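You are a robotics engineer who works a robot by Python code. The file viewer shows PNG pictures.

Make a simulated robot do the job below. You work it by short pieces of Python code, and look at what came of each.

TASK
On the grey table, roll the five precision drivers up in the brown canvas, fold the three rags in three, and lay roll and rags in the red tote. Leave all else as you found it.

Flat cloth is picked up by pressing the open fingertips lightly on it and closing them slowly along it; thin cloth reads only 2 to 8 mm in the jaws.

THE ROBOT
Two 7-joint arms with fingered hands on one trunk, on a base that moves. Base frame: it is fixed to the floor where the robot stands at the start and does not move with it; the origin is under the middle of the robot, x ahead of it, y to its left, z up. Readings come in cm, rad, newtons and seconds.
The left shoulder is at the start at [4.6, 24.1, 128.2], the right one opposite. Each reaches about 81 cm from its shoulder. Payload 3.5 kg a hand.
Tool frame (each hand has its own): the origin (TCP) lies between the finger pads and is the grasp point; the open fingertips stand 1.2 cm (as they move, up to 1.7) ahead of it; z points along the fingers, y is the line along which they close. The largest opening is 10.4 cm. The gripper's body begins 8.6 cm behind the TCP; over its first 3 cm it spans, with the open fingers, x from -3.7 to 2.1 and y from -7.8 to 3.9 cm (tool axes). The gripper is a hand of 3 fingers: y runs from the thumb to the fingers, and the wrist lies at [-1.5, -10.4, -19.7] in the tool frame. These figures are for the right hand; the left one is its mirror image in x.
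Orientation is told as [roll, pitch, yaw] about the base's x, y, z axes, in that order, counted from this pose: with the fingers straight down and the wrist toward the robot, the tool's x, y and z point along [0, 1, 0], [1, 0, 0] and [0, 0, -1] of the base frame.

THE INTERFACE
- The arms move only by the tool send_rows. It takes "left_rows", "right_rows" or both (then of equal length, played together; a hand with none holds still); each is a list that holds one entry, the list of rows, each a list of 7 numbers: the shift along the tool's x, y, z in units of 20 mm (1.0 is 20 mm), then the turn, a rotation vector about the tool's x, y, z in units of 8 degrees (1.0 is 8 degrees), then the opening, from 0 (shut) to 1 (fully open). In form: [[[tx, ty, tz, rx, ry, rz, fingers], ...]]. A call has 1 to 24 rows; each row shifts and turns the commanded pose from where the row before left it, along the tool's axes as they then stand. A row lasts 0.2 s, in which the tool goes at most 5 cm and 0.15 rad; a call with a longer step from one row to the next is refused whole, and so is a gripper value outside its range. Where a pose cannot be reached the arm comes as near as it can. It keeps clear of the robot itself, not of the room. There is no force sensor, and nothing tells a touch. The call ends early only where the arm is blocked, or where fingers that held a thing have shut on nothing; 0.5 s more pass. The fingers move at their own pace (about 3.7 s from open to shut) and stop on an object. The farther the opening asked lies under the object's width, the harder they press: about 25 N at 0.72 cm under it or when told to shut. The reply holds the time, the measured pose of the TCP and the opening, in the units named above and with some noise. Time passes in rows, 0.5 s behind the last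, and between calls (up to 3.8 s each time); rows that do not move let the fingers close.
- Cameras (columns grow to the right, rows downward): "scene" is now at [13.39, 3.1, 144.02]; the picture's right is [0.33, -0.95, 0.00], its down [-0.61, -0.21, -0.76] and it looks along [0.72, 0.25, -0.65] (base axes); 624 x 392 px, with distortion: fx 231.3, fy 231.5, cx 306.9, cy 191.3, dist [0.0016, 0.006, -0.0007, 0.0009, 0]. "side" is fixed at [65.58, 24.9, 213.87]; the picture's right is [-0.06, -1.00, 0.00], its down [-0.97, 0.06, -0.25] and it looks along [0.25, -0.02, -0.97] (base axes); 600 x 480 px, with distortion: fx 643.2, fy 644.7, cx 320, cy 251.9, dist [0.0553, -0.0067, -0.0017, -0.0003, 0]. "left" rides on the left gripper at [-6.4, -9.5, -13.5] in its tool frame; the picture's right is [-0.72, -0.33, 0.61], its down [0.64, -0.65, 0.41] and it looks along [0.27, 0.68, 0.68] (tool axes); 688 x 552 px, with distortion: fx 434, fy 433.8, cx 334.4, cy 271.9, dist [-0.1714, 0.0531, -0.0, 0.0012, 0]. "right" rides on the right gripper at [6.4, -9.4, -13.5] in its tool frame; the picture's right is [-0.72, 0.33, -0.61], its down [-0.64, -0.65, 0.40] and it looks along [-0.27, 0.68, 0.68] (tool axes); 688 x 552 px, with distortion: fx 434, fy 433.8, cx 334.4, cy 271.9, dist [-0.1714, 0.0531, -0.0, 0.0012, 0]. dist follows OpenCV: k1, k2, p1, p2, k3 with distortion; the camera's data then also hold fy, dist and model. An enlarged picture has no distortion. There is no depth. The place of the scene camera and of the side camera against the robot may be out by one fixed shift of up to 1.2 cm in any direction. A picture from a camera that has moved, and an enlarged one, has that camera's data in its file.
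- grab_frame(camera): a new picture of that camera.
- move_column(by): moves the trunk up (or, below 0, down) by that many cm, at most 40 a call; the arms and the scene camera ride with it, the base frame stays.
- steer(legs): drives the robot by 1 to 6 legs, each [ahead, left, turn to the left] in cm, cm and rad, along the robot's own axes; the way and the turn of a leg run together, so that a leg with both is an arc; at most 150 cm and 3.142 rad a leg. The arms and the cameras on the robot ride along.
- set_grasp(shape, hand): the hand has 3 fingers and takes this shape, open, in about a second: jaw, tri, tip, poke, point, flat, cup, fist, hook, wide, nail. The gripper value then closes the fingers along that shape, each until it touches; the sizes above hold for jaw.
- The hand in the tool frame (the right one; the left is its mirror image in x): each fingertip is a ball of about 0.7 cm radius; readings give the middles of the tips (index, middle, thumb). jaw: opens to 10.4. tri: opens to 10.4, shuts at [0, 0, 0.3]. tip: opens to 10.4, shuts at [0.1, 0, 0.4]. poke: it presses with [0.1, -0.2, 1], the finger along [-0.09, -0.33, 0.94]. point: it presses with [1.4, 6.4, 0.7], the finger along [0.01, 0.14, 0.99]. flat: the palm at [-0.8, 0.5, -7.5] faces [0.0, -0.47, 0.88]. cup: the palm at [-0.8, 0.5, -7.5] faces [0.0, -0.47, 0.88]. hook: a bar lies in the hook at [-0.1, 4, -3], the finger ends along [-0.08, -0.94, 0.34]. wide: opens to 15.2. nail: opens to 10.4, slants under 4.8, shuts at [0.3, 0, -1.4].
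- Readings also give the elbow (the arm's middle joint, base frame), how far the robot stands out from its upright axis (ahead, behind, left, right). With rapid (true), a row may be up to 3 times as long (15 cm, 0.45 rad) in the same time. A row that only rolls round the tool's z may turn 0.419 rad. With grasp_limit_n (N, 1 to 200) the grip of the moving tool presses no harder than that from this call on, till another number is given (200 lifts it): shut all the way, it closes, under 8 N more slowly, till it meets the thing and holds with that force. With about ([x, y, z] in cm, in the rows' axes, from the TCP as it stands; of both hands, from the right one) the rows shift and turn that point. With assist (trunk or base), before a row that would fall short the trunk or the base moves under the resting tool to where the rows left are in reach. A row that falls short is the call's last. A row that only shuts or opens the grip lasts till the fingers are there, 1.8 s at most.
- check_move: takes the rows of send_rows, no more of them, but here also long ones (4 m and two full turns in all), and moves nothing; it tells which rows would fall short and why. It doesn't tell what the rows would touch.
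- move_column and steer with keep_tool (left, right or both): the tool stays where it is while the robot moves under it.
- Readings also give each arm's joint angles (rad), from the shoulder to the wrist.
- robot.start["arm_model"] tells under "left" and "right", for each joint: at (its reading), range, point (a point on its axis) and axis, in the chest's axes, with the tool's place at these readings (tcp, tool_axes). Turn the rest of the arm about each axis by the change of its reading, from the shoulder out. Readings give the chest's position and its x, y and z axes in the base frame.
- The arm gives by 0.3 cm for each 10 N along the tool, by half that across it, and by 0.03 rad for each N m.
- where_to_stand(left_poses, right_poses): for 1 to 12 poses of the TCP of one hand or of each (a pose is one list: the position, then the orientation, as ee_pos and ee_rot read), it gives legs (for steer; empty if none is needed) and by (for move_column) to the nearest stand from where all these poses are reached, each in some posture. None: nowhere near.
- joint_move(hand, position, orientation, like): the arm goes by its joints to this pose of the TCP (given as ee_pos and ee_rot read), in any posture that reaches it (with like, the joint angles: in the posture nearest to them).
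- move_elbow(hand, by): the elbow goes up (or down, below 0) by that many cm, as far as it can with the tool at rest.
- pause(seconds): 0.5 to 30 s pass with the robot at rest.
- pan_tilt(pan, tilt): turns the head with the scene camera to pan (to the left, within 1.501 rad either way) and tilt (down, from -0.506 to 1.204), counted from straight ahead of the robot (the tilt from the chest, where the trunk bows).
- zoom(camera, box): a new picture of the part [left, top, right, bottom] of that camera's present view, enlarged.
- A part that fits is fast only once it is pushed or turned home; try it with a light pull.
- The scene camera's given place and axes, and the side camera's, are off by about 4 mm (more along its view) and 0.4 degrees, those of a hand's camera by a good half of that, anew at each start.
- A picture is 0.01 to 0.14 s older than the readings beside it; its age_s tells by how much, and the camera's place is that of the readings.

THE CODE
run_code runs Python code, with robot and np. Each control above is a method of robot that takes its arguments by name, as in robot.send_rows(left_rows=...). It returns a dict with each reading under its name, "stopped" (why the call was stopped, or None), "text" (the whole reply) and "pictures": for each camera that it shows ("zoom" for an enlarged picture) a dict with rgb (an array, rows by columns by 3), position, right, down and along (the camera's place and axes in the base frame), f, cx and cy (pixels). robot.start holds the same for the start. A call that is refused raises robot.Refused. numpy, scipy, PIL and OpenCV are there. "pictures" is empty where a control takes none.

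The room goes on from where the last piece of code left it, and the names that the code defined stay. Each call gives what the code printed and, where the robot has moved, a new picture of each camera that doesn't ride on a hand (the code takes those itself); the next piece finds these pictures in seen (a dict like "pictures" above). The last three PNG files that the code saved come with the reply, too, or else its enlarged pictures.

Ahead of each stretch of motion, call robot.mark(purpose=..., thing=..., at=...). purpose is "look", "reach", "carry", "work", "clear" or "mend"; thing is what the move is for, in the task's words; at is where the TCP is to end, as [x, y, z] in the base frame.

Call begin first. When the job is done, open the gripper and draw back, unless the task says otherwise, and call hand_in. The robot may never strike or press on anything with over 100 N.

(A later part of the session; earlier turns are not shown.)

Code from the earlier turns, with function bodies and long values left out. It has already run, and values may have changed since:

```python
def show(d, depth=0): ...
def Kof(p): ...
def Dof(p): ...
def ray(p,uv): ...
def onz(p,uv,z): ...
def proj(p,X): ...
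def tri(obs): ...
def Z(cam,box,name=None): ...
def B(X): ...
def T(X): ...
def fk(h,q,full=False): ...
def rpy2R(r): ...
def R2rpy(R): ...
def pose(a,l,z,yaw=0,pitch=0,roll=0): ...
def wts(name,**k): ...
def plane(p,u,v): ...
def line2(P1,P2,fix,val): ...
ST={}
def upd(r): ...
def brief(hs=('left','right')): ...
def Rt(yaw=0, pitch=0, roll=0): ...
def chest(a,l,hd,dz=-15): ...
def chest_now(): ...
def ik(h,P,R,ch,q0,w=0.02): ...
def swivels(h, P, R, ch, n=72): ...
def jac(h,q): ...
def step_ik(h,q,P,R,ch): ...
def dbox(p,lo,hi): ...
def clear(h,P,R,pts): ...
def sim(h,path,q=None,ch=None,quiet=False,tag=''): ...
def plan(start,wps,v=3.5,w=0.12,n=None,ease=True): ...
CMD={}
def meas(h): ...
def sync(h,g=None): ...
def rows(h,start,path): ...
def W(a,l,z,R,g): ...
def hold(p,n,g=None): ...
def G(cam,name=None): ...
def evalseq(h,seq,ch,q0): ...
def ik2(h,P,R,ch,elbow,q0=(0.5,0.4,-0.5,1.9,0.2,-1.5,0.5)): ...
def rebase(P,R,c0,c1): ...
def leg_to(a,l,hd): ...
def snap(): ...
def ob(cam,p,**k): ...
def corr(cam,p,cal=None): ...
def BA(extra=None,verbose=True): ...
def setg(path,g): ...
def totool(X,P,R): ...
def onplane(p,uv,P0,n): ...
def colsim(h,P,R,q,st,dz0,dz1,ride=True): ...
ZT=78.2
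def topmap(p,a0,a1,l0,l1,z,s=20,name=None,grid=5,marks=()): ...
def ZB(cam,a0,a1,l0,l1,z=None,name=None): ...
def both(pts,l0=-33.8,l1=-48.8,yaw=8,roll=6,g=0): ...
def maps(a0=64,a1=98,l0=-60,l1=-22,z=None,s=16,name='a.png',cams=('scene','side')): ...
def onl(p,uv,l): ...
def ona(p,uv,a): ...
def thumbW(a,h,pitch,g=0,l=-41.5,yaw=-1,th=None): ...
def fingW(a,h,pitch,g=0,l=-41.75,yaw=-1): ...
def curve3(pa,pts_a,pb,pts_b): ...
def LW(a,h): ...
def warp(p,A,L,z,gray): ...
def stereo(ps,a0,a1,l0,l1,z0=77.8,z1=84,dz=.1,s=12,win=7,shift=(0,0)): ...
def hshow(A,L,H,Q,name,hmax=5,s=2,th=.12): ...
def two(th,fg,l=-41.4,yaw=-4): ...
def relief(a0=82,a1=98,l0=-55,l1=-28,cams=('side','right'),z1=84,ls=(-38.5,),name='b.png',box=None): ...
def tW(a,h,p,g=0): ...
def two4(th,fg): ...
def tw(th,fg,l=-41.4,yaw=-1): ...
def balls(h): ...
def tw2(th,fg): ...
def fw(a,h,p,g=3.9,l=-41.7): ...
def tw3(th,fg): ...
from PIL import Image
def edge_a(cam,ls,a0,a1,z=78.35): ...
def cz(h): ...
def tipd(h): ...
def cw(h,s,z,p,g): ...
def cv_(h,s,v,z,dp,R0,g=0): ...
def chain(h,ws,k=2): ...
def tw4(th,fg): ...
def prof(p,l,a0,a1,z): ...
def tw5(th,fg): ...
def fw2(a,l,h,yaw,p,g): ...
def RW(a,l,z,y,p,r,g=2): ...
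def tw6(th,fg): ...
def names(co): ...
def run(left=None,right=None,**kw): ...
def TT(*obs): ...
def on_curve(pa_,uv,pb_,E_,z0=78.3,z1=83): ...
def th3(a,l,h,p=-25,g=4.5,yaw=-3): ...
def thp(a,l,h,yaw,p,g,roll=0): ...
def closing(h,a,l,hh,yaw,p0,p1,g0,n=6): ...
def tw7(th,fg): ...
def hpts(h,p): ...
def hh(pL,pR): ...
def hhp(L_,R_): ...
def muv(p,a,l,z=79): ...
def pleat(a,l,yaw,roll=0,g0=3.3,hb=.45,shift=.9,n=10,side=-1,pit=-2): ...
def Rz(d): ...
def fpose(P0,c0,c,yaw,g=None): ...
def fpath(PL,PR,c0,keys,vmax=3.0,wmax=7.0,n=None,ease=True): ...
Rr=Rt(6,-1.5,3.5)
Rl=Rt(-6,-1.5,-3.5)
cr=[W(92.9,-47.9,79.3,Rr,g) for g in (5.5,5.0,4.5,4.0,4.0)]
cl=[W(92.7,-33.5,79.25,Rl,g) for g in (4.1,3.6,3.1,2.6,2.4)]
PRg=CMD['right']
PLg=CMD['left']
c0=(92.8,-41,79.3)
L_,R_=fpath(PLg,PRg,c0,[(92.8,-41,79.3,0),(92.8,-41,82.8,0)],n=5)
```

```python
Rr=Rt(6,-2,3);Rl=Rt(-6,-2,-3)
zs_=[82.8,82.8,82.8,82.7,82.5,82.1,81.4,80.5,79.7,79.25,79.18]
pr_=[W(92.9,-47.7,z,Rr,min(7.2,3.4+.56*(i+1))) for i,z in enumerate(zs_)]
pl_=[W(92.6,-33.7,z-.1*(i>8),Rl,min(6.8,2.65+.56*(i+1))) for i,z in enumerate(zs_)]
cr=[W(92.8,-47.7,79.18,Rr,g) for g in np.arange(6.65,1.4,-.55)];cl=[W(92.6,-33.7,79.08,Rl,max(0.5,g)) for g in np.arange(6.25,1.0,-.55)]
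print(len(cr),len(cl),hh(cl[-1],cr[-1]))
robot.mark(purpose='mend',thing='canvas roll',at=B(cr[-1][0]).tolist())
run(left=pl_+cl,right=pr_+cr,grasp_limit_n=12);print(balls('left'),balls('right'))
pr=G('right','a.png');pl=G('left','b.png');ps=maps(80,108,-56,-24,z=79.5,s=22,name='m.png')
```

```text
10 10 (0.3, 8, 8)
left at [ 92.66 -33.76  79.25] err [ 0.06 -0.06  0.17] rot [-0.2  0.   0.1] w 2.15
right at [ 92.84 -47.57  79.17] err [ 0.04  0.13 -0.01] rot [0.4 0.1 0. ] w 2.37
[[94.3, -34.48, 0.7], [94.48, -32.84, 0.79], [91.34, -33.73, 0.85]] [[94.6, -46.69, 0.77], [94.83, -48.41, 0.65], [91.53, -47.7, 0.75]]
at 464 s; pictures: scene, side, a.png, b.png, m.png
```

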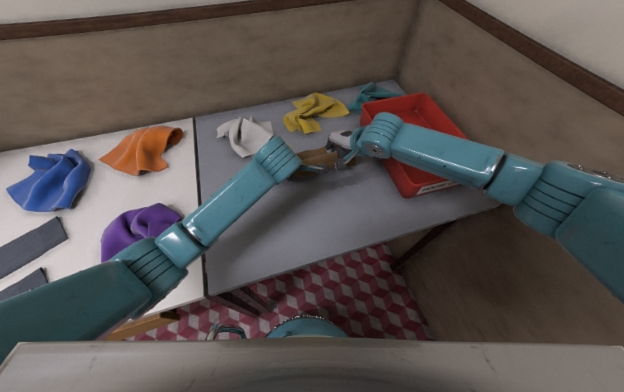

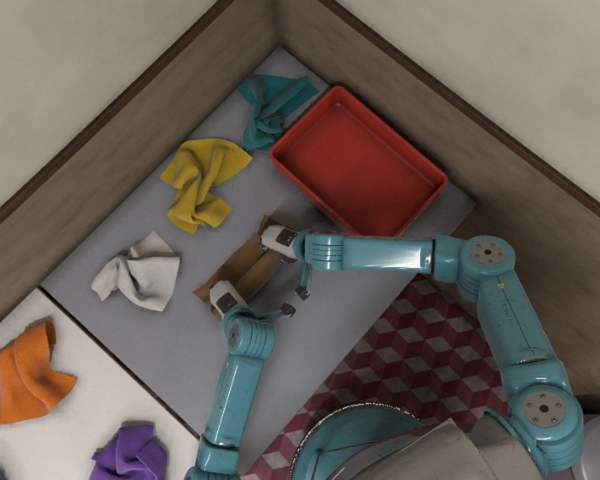

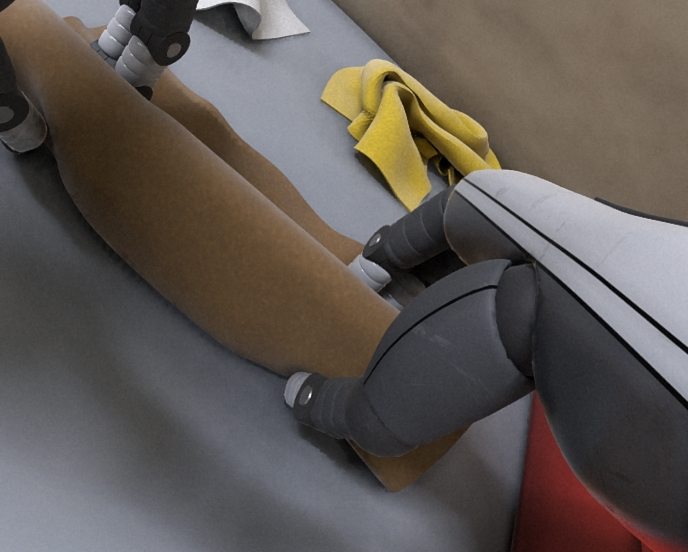

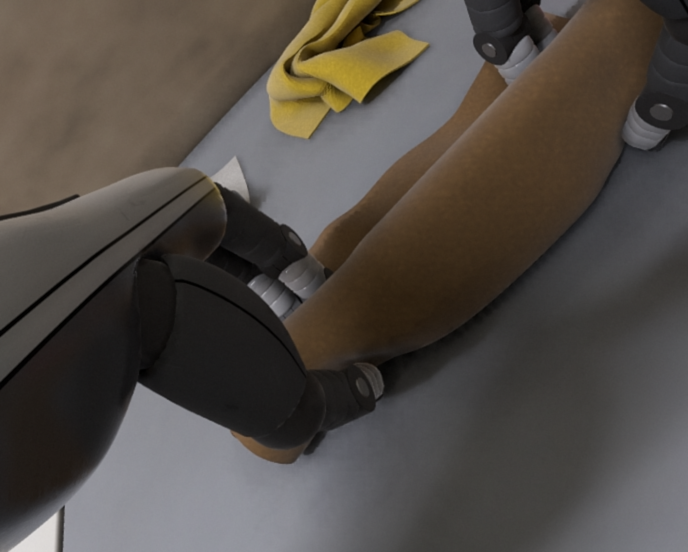

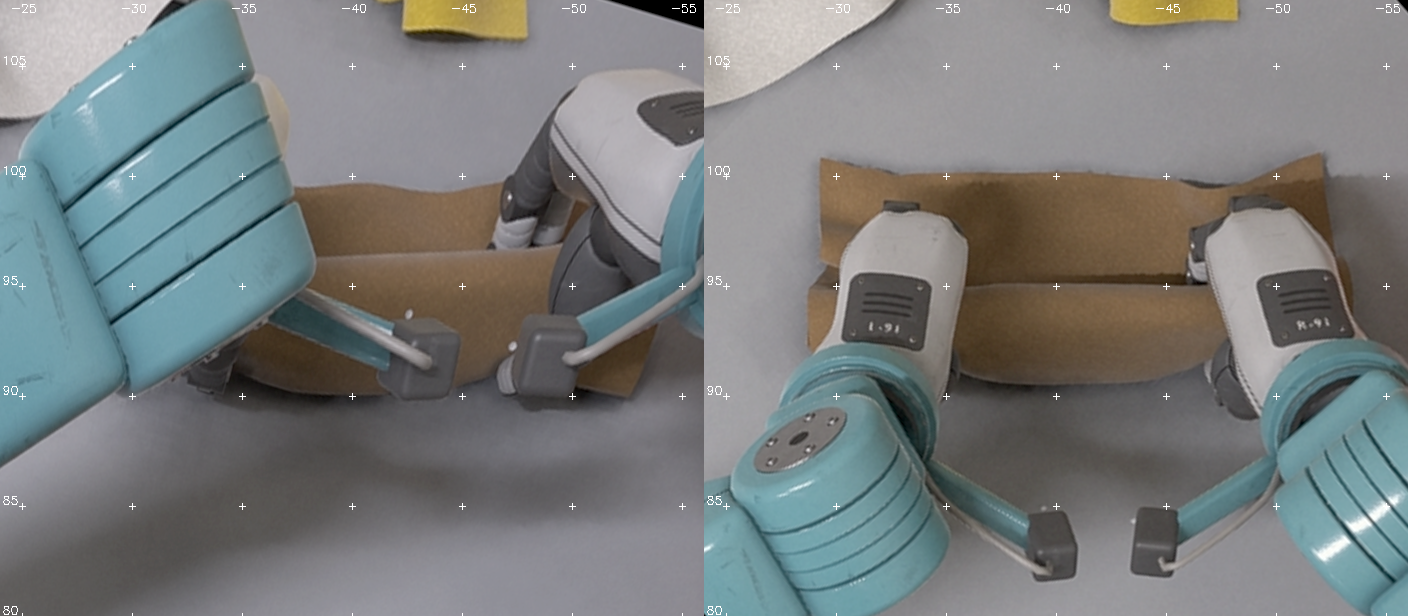

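```python
PRg=(CMD['right'][0],CMD['right'][1],0.0);PLg=(CMD['left'][0],CMD['left'][1],0.0);c0=(92.8,-41,79.2)
L_,R_=fpath(PLg,PRg,c0,[(92.8,-41,79.2,0),(92.8,-41,82.7,0)],n=6)
robot.mark(purpose='carry',thing='canvas roll',at=B([76,-49,79.5]).tolist())
run(left=L_,right=R_);print(balls('left'),balls('right'),ST['clock'])
pr=G('right','a.png');pl=G('left','b.png');ps=maps(80,108,-56,-24,z=82.5,s=22,name='m.png')
```

```text
left at [ 92.62 -33.78  82.61] err [ 0.02 -0.08  0.03] rot [-0.2  0.1  0.1] w 1.92
right at [ 92.86 -47.67  82.62] err [ 0.06  0.03 -0.06] rot [0.3 0.1 0. ] w 1.81
[[94.14, -34.41, 4.17], [94.23, -32.89, 4.1], [91.29, -33.79, 4.18]] [[94.11, -46.92, 4.24], [94.42, -48.58, 4.25], [92.16, -47.68, 4.23]] 465.9
at 467 s; pictures: scene, side, a.png, b.png, m.png
```

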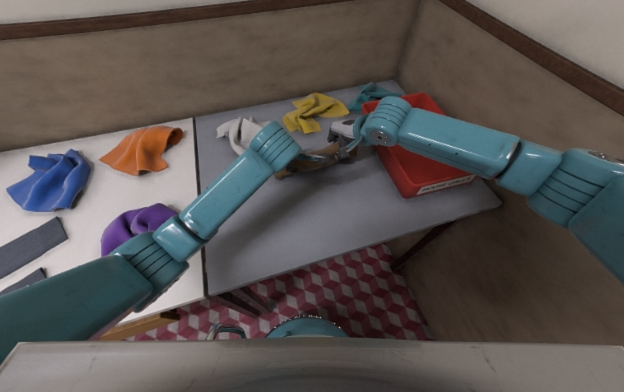

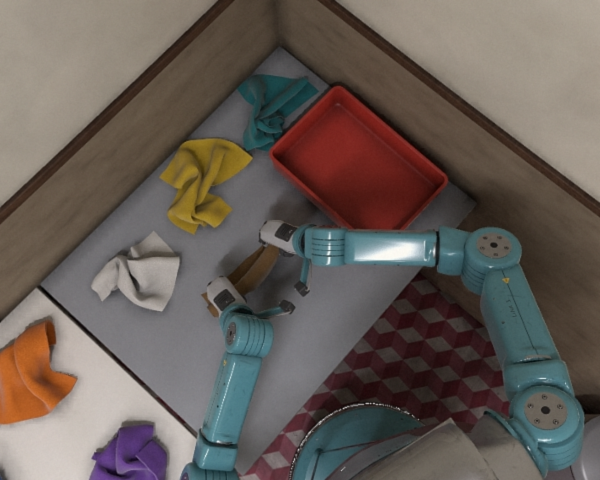

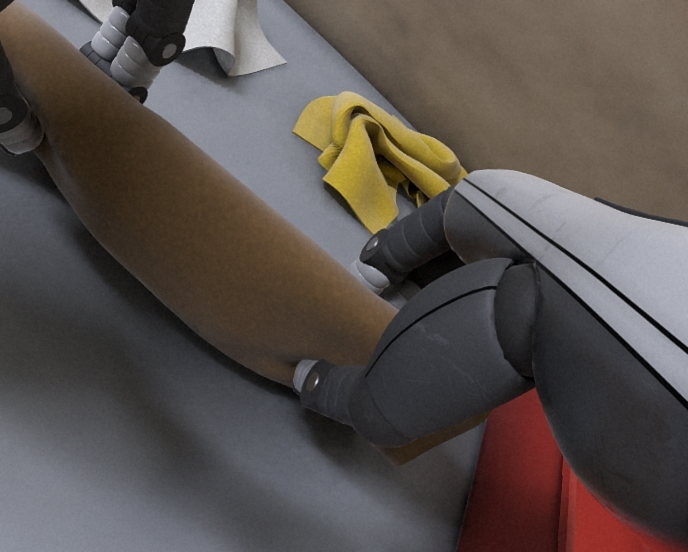

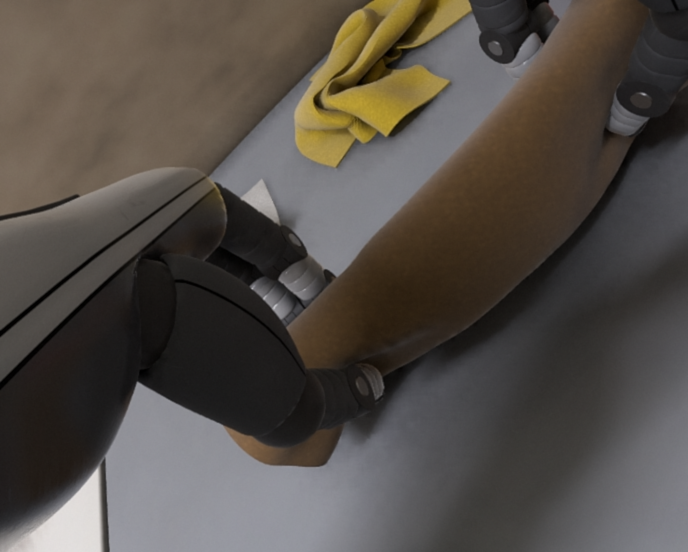

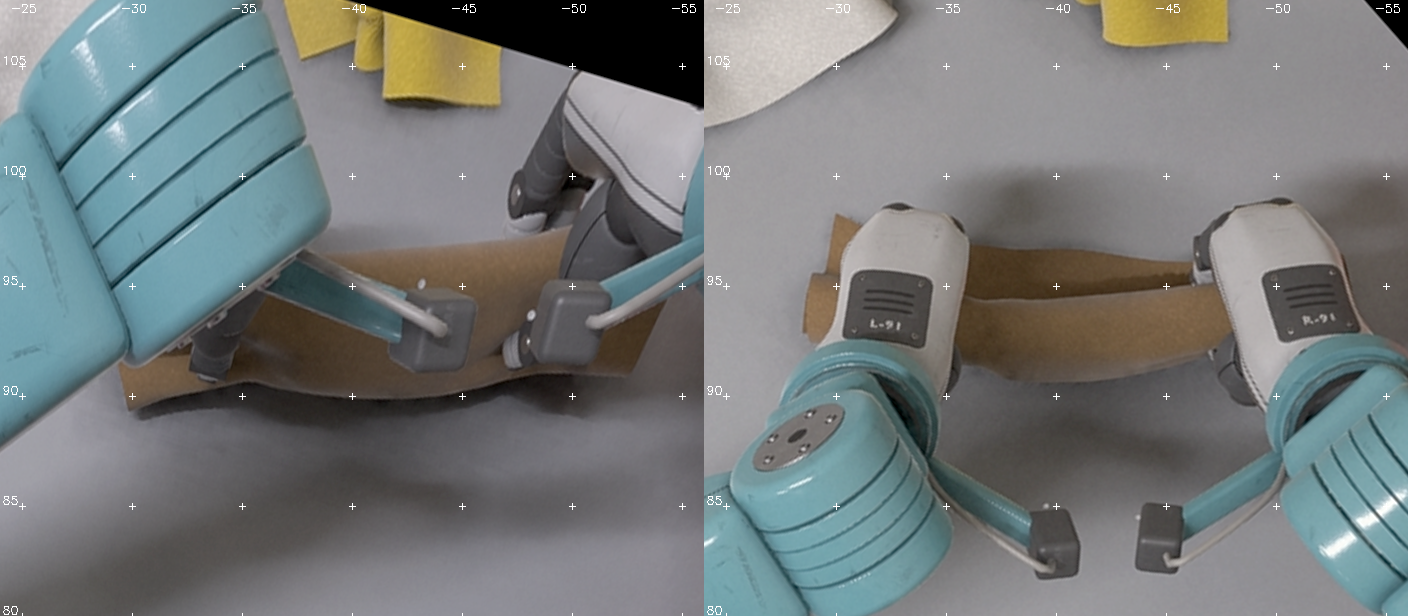

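```python
keys=[(92.8,-41,82.7,0),(91.5,-40.5,86.6,-6),(87.5,-39.8,87.5,-45),(84.8,-39.5,86.6,-80),(84.5,-40.3,85.2,-85)]
L_,R_=fpath(PLg,PRg,c0,keys,vmax=3,wmax=7.5);print(len(L_))
keys2=[(84.5,-40.3,85.2,-85),(84.7,-42.5,84.1,-85),(85,-45.3,82.7,-85),(85.2,-48,80.9,-85),(85.3,-49.3,79.9,-85)]
L2,R2=fpath(PLg,PRg,c0,keys2,vmax=2)
sim('right',R_+R2);sim('left',L_+L2)
print(robot.check_move(left_rows=[rows('left',CMD['left'],L_+L2[1::2])],right_rows=[rows('right',CMD['right'],R_+R2[1::2])])['text'])
```

```text
17
 right 25 rows err 0.02 lim 0.03(j6) {'wall': 10.9, 'back': 36.9, 'table': 12.6, 'tote': 12.3} q [ 1.46  0.31 -1.96  1.78  0.87 -1.77  2.71] el [ 64. -63. 111.]
 left 25 rows err 0.02 lim 0.13(j2) {'wall': 39.9, 'back': 25.7, 'table': 10.0, 'tote': 17.4} q [ 1.21 -0.27 -0.78  0.31  1.2  -0.97 -1.04] el [ 75. -19. 107.]
every row is in reach
left fingertips at the last pose, as now bent (base frame): [[100.0, 30.1, 79.6], [101.3, 31.1, 79.5], [99.3, 31.5, 79.7]]
right fingertips at the last pose, as now bent (base frame): [[92.1, 20.2, 79.6], [91.2, 18.8, 79.6], [90.4, 20.7, 79.7]]
at 468 s; pictures: scene, side
```

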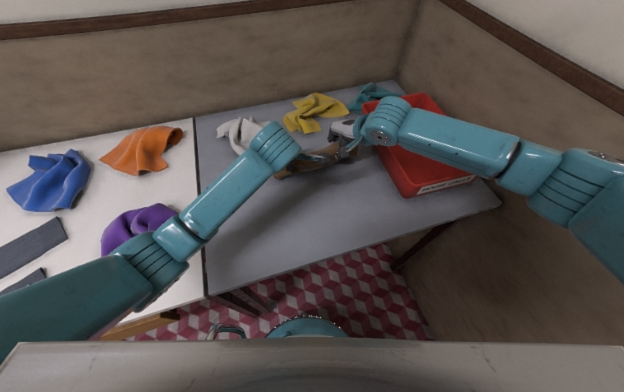

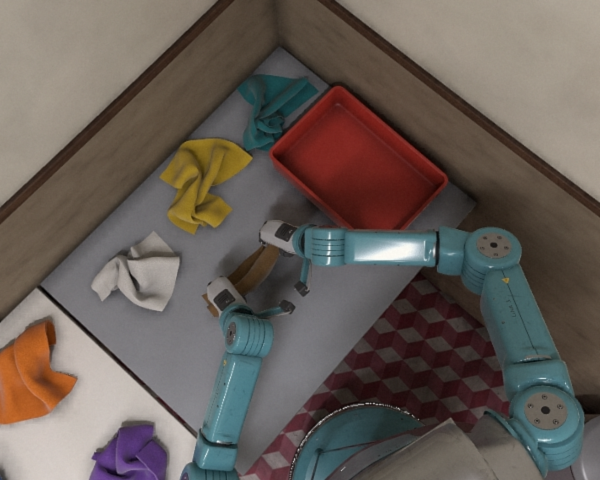

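```python
run(left=L_,right=R_);brief()
pr=G('right','a.png');pl=G('left','b.png');ps=maps(68,100,-58,-30,z=83,s=20,name='m.png')
```

```text
left at [ 91.8  -39.5   85.14] err [ 0.04 -0.03  0.06] rot [-0.1 -0.1 -0.2] w 1.0
right at [ 77.9  -40.91  85.12] err [ 0.08 -0.02 -0.06] rot [-0.   0.2  0. ] w 1.15
left T [ 91.8  -39.5   85.14] rpy [ -2.9  -2.1 -91.2] w 1.0 elbow [ 78.  -6. 102.] q [1.03, 0.194, -0.873, 1.218, 1.176, -1.199, -0.614] tips [[-0.6, 0.85, 0.27], [1.06, 0.91, 0.21], [-0.3, -0.55, 0.07]]
right T [ 77.9  -40.91  85.12] rpy [  2.8  -2.  -79. ] w 1.15 elbow [ 67. -57. 110.] q [1.442, 0.101, -1.801, 1.773, 0.984, -2.012, 2.793] tips [[0.53, 1.05, 0.33], [-1.09, 1.14, 0.29], [-0.02, -0.41, 0.09]]
t 471.8 base [ 39.89 -23.35] -16.8 chest [ 44.48 -24.61 119.37] bow 7.9 out [60.0, 24.0, 35.0, 30.0] stopped None
at 472 s; pictures: scene, side, a.png, b.png, m.png
```

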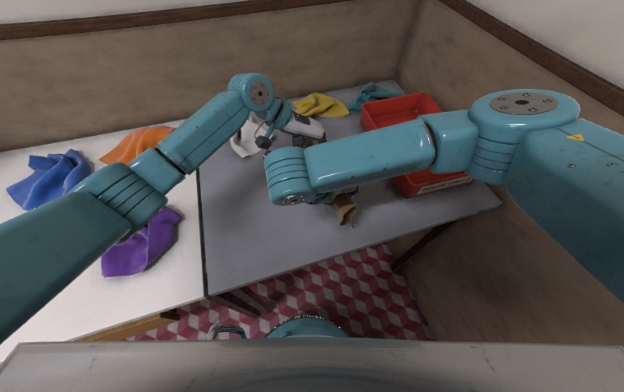

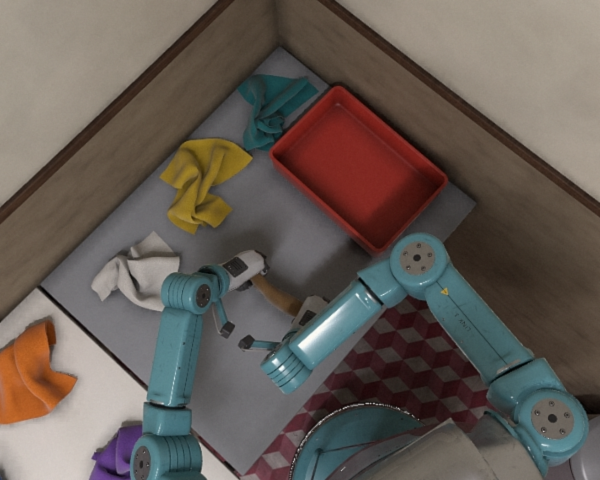

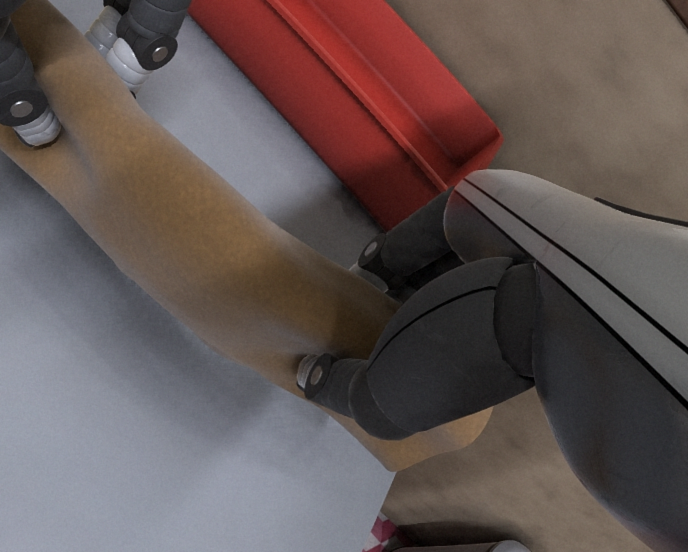

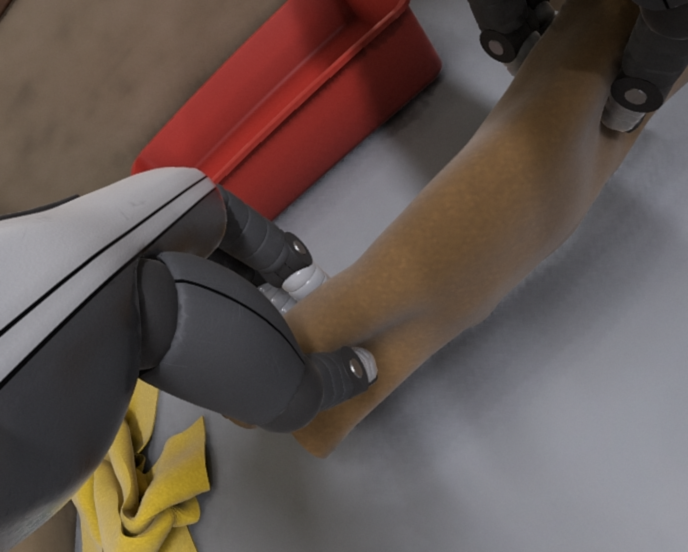

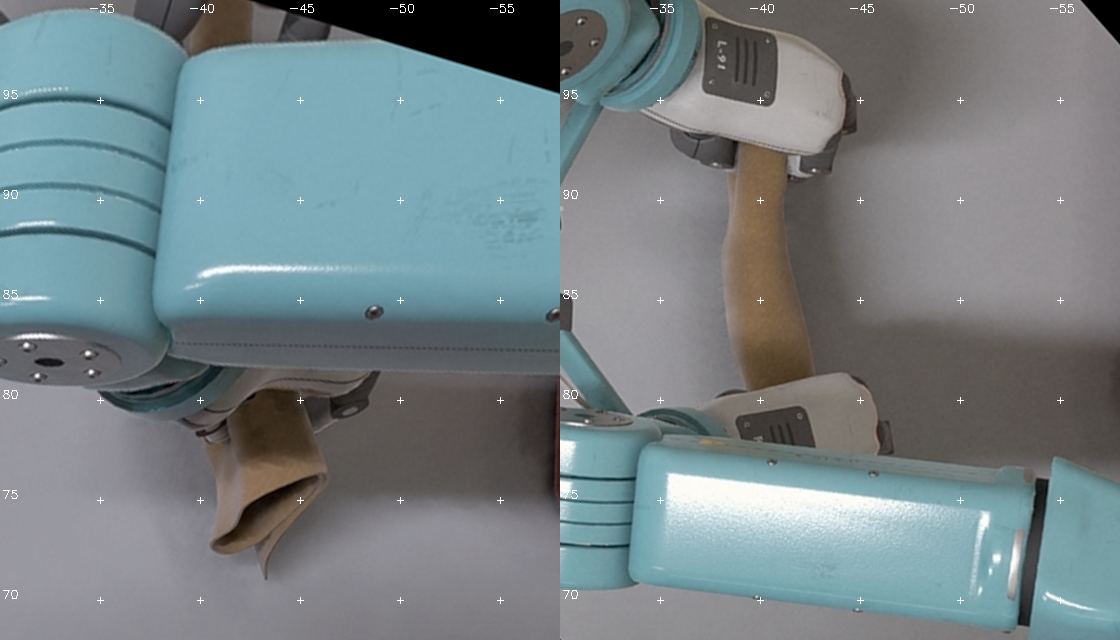

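```python
z1=Z('scene',[315,178,379,232],'a.png');print(balls('left'),balls('right'))
```

```text
[[91.17, -40.34, 6.73], [92.83, -40.44, 6.71], [91.5, -38.95, 6.87]] [[78.64, -41.84, 6.65], [77.07, -42.24, 6.62], [77.81, -40.51, 6.81]]
at 472 s; pictures: a.png
```

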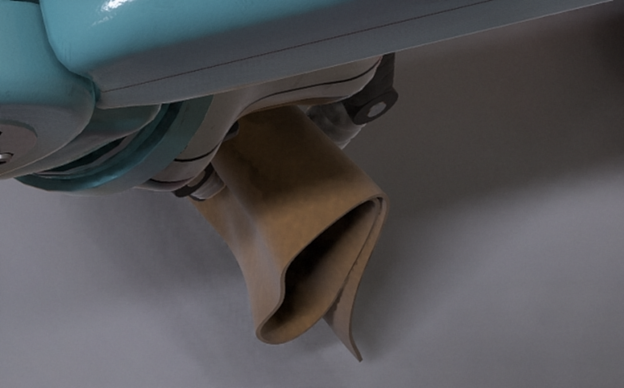

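```python
keys2=[(84.5,-40.3,85.2,-85),(84.5,-42.5,84.1,-85),(84.5,-45.3,82.7,-85),(84.5,-48,81.2,-85),(84.5,-49.3,80.3,-85)]
L2,R2=fpath(PLg,PRg,c0,keys2,vmax=1.7)
sim('right',R2);sim('left',L2)
run(left=L2,right=R2);brief()
pr=G('right','a.png');pl=G('left','b.png');z1=Z('scene',[330,170,410,236],'c.png')
```

```text
right 9 rows err 0.00 lim 0.03(j6) {'wall': 15.4, 'back': 42.3, 'table': 13.0, 'tote': 15.9} q [ 1.46  0.33 -1.96  1.82  0.87 -1.8   2.73] el [ 64. -63. 111.]
 left 9 rows err 0.01 lim 0.21(j2) {'wall': 39.9, 'back': 26.5, 'table': 12.9, 'tote': 17.5} q [ 1.16 -0.19 -0.88  0.53  1.2  -0.99 -0.89] el [ 76. -17. 105.]
left at [ 91.79 -48.63  80.5 ] err [ 0.03 -0.16  0.32] rot [-0.2 -0.1 -0.1] w 0.96
right at [ 77.84 -49.87  80.21] err [ 0.01  0.02 -0.07] rot [-0.   0.1  0.1] w 1.15
left T [ 91.79 -48.63  80.5 ] rpy [ -2.9  -2.2 -91.1] w 0.96 elbow [ 77. -17. 106.] q [1.211, -0.164, -1.094, 0.522, 1.41, -0.929, -0.876] tips [[-0.6, 0.96, 0.33], [1.06, 0.91, 0.21], [-0.04, -0.4, 0.09]]
right T [ 77.84 -49.87  80.21] rpy [  2.9  -2.  -78.9] w 1.15 elbow [ 64. -63. 110.] q [1.422, 0.339, -1.922, 1.813, 0.843, -1.819, 2.705] tips [[0.53, 1.05, 0.33], [-1.09, 1.14, 0.29], [-0.02, -0.41, 0.09]]
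t 474.3 base [ 39.89 -23.35] -16.8 chest [ 44.43 -24.59 119.43] bow 7.9 out [62.0, 24.0, 30.0, 38.0] stopped None
at 474 s; pictures: scene, side, a.png, b.png, c.png
```

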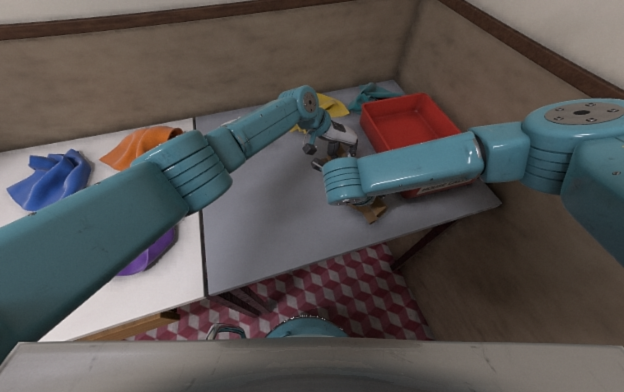

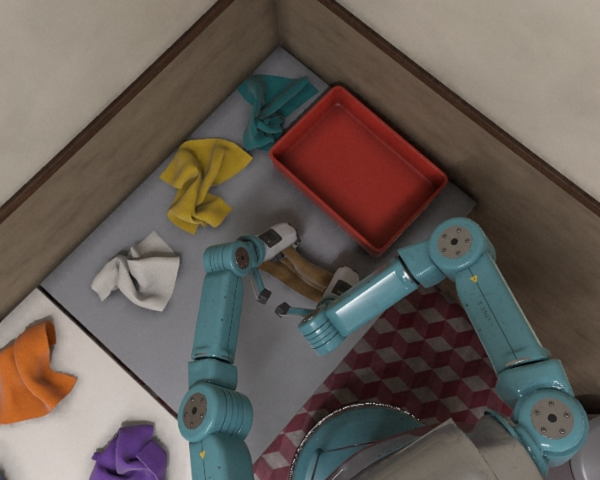

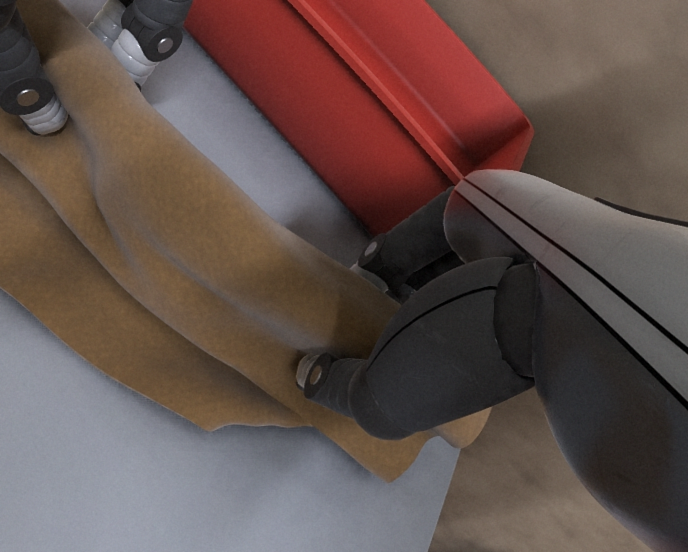

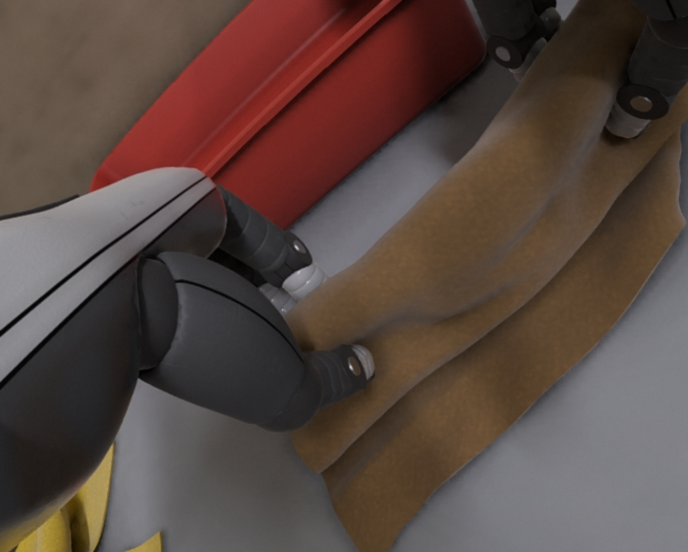

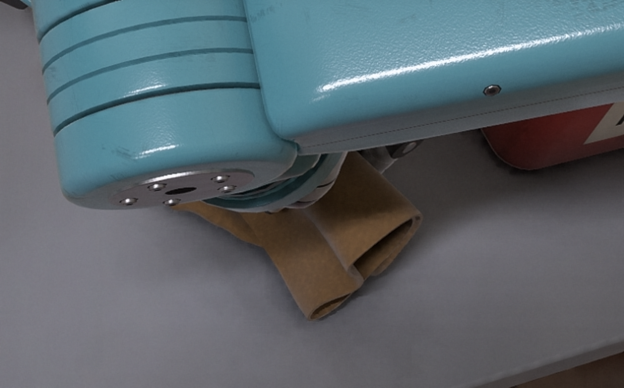

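```python
for uv in [(210,432),(310,427),(0,290),(390,482)]: print(T(onz(pr,uv,ZT+.3)).round(1))
for uv in [(375,551),(430,497),(684,226)]: print(T(onz(pl,uv,ZT+.3)).round(1))
seq=[(-49.1,80.4,1.2),(-48.9,80.4,1.75),(-48.7,80.4,2.3),(-48.5,80.4,2.85),(-48.4,80.4,3.4),(-48.4,80.4,3.95),(-48.4,80.4,4.5),(-48.4,80.5,5.05),(-48.4,80.8,5.6),(-48.4,81.5,6.1),(-48.3,83,6.1),(-48,85,6.1),(-47.5,86.5,6.1)]
L3=[fpose(PLg,c0,(84.5,l,z+.2),-85,g) for l,z,g in seq];R3=[fpose(PRg,c0,(84.5,l,z-.1),-85,g) for l,z,g in seq]
sim('right',R3);sim('left',L3)
robot.mark(purpose='clear',thing='canvas roll',at=B(R3[-1][0]).tolist())
run(left=L3,right=R3);brief()
pr=G('right','a.png');pl=G('left','b.png');z1=Z('scene',[330,170,410,236],'c.png')
```

```text
[ 79.  -45.2  78.5]
[ 76.  -48.3  78.5]
[ 87.4 -43.3  78.5]
[ 71.3 -49.1  78.5]
[ 94.7 -42.3  78.5]
[ 91.9 -43.   78.5]
[ 79.1 -45.4  78.5]
 right 13 rows err 0.01 lim 0.06(j6) {'wall': 15.3, 'back': 42.3, 'table': 13.0, 'tote': 16.1} q [ 1.51  0.32 -1.83  1.92  0.96 -1.95  2.72] el [ 65. -63. 113.]
 left 13 rows err 0.02 lim 0.26(j2) {'wall': 40.1, 'back': 26.5, 'table': 13.2, 'tote': 17.9} q [ 1.24  0.02 -1.12  0.92  1.36 -1.04 -0.6 ] el [ 79. -12. 107.]
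left at [ 91.8  -46.61  86.67] err [0.05 0.06 0.09] rot [-0.  -0.1 -0. ] w 6.1
right at [ 77.85 -47.98  86.33] err [ 0.03  0.1  -0.05] rot [-0.   0.1  0.1] w 6.03
left T [ 91.8  -46.61  86.67] rpy [ -2.9  -2.  -91. ] w 6.1 elbow [ 80. -12. 109.] q [1.354, 0.063, -1.377, 0.918, 1.593, -0.913, -0.59] tips [[-0.59, 3.66, 0.4], [1.0, 3.62, 0.36], [0.02, -3.89, 0.36]]
right T [ 77.85 -47.98  86.33] rpy [  2.9  -2.  -78.9] w 6.03 elbow [ 65. -63. 113.] q [1.532, 0.314, -1.852, 1.911, 0.983, -1.929, 2.733] tips [[0.57, 3.76, 0.43], [-1.11, 3.66, 0.4], [-0.09, -3.84, 0.29]]
t 478.0 base [ 39.89 -23.35] -16.8 chest [ 44.41 -24.58 119.5 ] bow 7.8 out [62.0, 24.0, 30.0, 37.0] stopped None
at 478 s; pictures: scene, side, a.png, b.png, c.png
```

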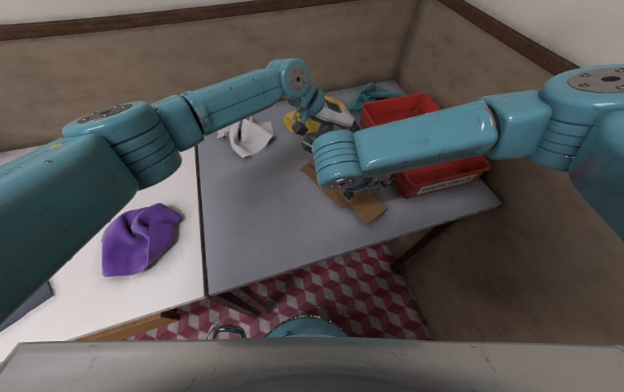

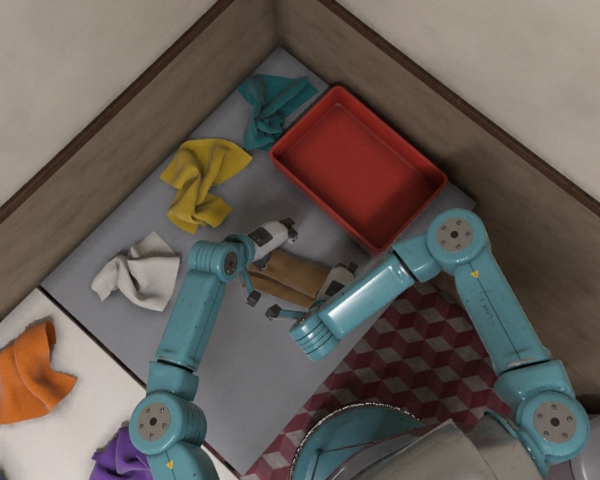

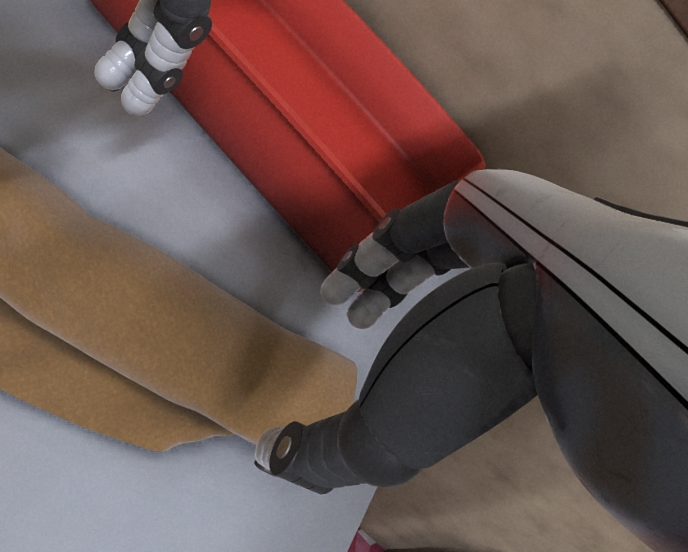

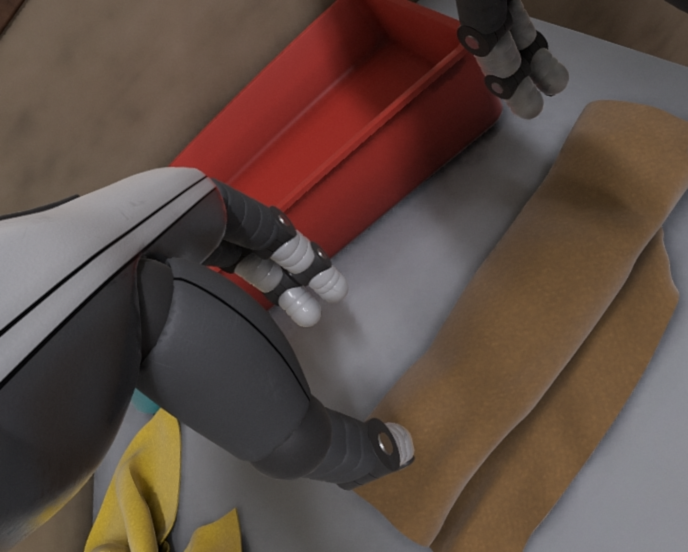

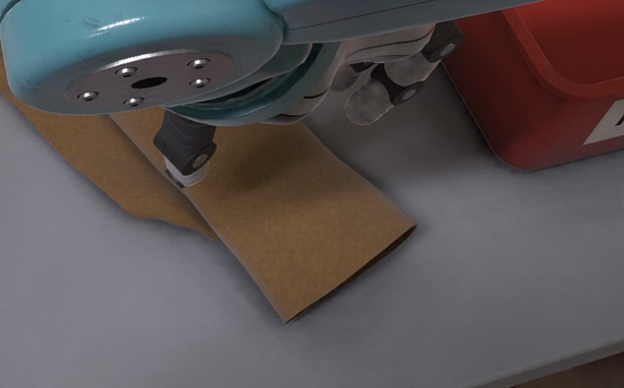

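```python
robot.mark(purpose='reach',thing='white rag',at=B([95,-22,89]).tolist())
pl_=plan(CMD['left'],[W(93,-35,89,Rt(-65,-10,-3),5),W(93,-21,89.5,Rt(-25,-20,-3),3.3)],n=14)
pr_=plan(CMD['right'],[W(82,-45,89,Rt(-50,-10,3),5),W(92,-39,90,Rt(0,-20,3),3.3)],n=14)
sim('right',pr_);sim('left',pl_);print(hhp(pl_,pr_))
run(left=pl_,right=pr_);brief()
pr=G('right','a.png');pl=G('left','b.png');ps=maps(66,102,-60,-36,z=79.5,s=24,name='m.png')
```

```text
right 14 rows err 0.01 lim 0.08(j6) {'wall': 15.9, 'back': 41.9, 'table': 19.3, 'tote': 21.0} q [ 1.79  0.29 -2.16  1.85  0.28 -1.    1.98] el [ 66. -63. 120.]
 left 14 rows err 0.02 lim 0.30(j4) {'wall': 43.2, 'back': 26.8, 'table': 18.9, 'tote': 23.8} q [ 0.85  0.95 -1.15  2.21  0.12 -1.09  1.25] el [ 73.  16. 105.]
(0.4, 8, 8)
left at [ 93.1  -20.99  89.55] err [0.1  0.01 0.05] rot [-0.3 -0.2  0.2] w 3.48
right at [ 92.01 -38.98  89.93] err [ 0.01  0.02 -0.07] rot [-0.2  0.1 -0.1] w 3.55
left T [ 93.1  -20.99  89.55] rpy [ -3.2 -20.3 -24.8] w 3.48 elbow [ 73.  16. 105.] q [0.862, 0.955, -1.159, 2.22, 0.119, -1.091, 1.258] tips [[-0.59, 2.4, 0.41], [1.1, 2.39, 0.47], [0.04, -2.37, 0.3]]
right T [ 92.01 -38.98  89.93] rpy [  2.8 -19.9  -0.1] w 3.55 elbow [ 66. -63. 120.] q [1.806, 0.278, -2.175, 1.852, 0.29, -1.002, 1.995] tips [[0.59, 2.32, 0.44], [-1.07, 2.45, 0.41], [-0.04, -2.49, 0.3]]
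t 481.2 base [ 39.89 -23.35] -16.8 chest [ 44.51 -24.61 119.29] bow 7.9 out [60.0, 24.0, 54.0, 37.0] stopped None
at 481 s; pictures: scene, side, a.png, b.png, m.png
```

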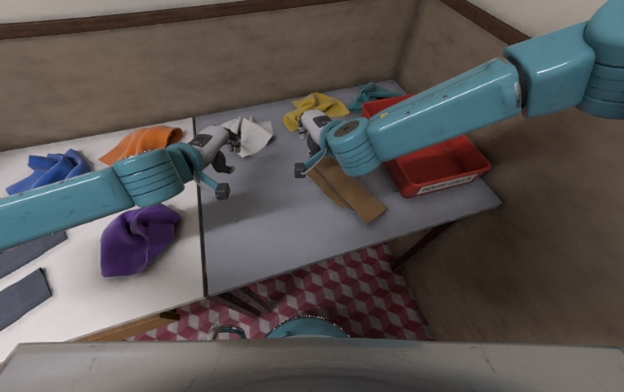

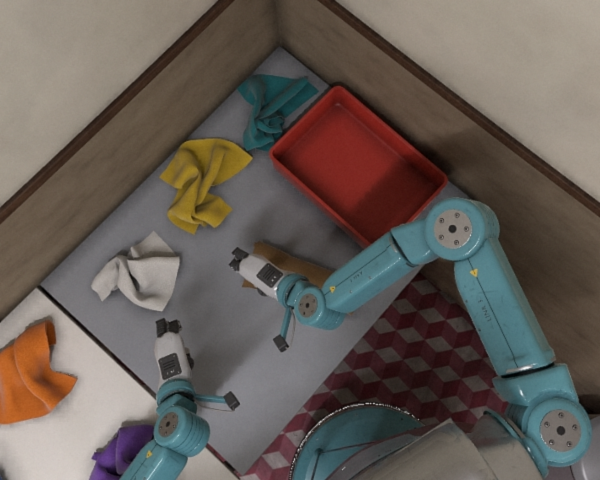

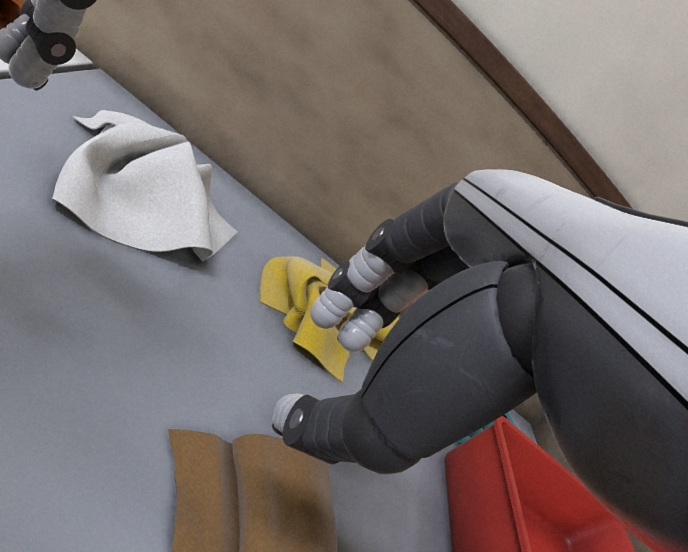

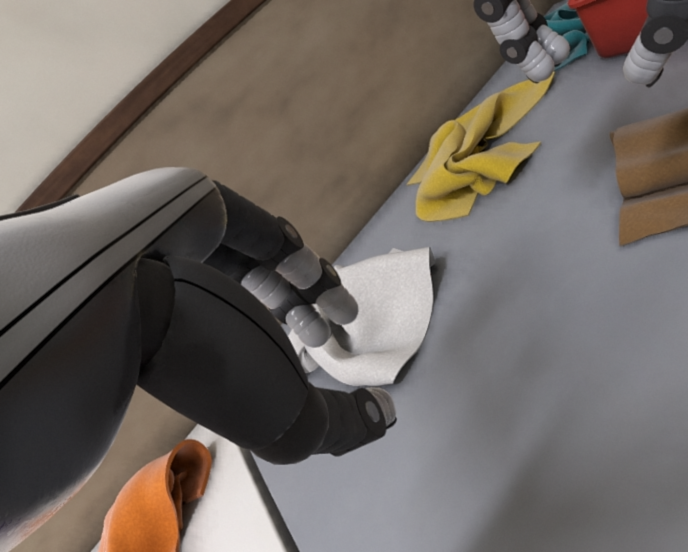

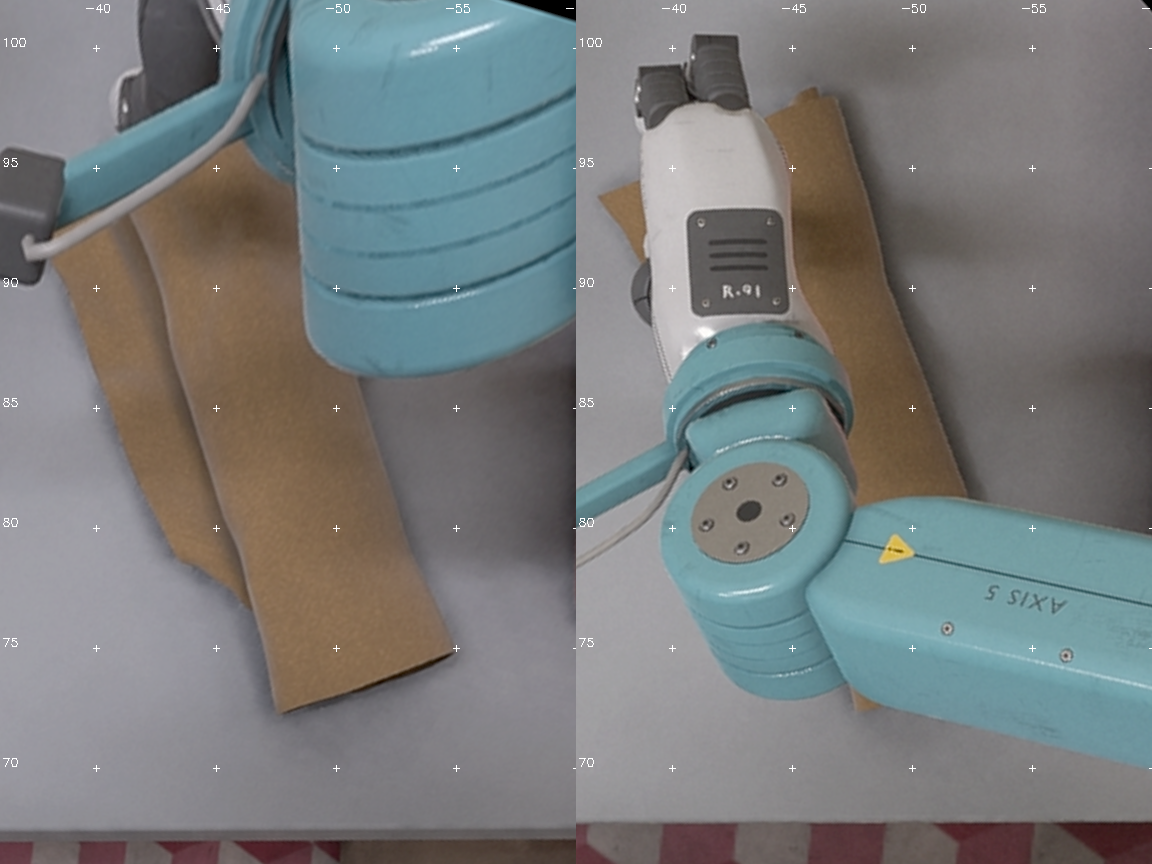

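```python
pr2=G('right');pl2=G('left')
A=np.hstack([pr['rgb'][380:552,130:380],pr2['rgb'][380:552,130:380],pl['rgb'][90:262,560:688],pl2['rgb'][90:262,560:688]])
Image.fromarray(A).resize((A.shape[1]*2,A.shape[0]*2),Image.LANCZOS).save('a.png')
z1=Z('scene',[300,150,400,236],'b.png');z2=ZB('side',88,102,-52,-36,name='c.png')
```

```text
at 481 s; pictures: a.png, b.png, c.png
```

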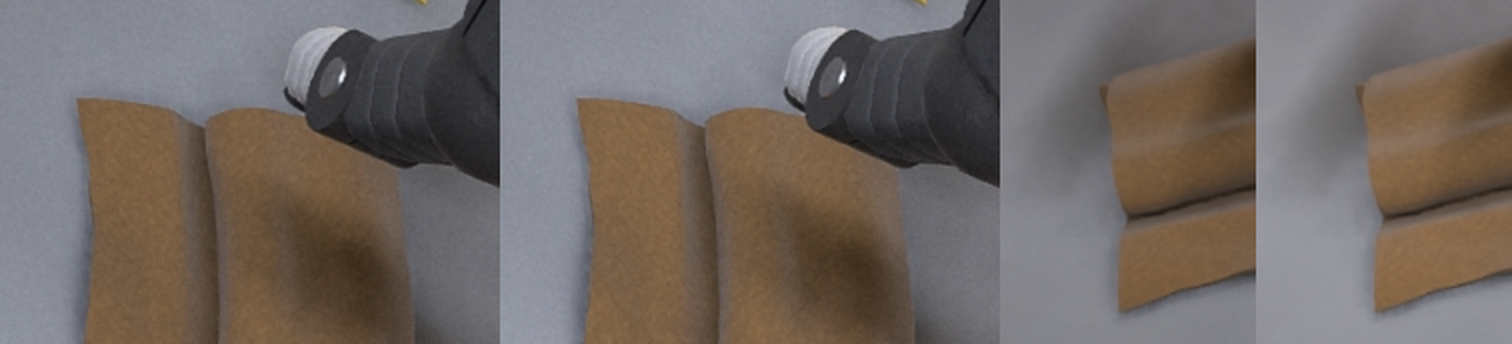

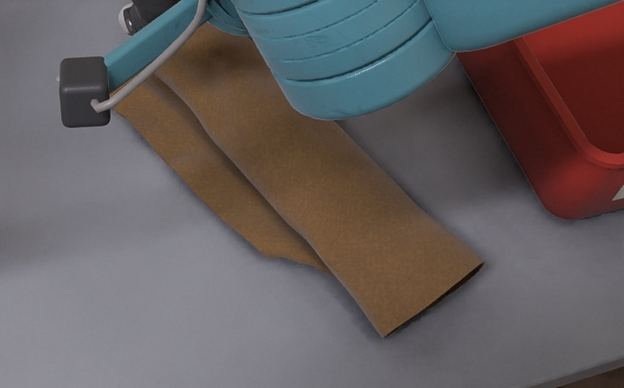

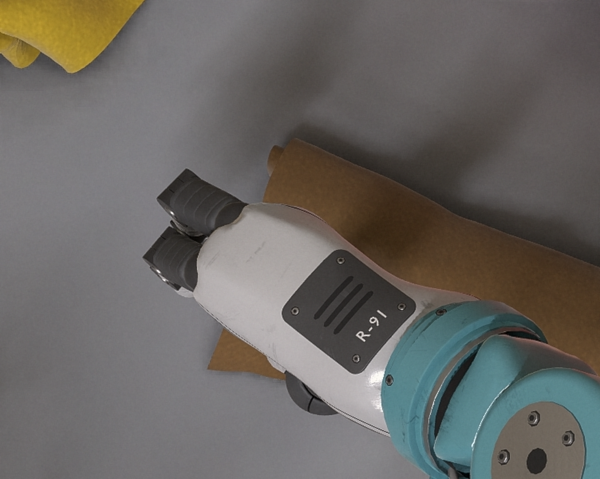

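```python
zs=ZB('side',98,122,-37,-12,name='a.png');zr=Z('right',[30,90,260,280],'b.png');zc=ZB('scene',98,122,-37,-12,name='c.png')
```

```text
at 481 s; pictures: a.png, b.png, c.png
```

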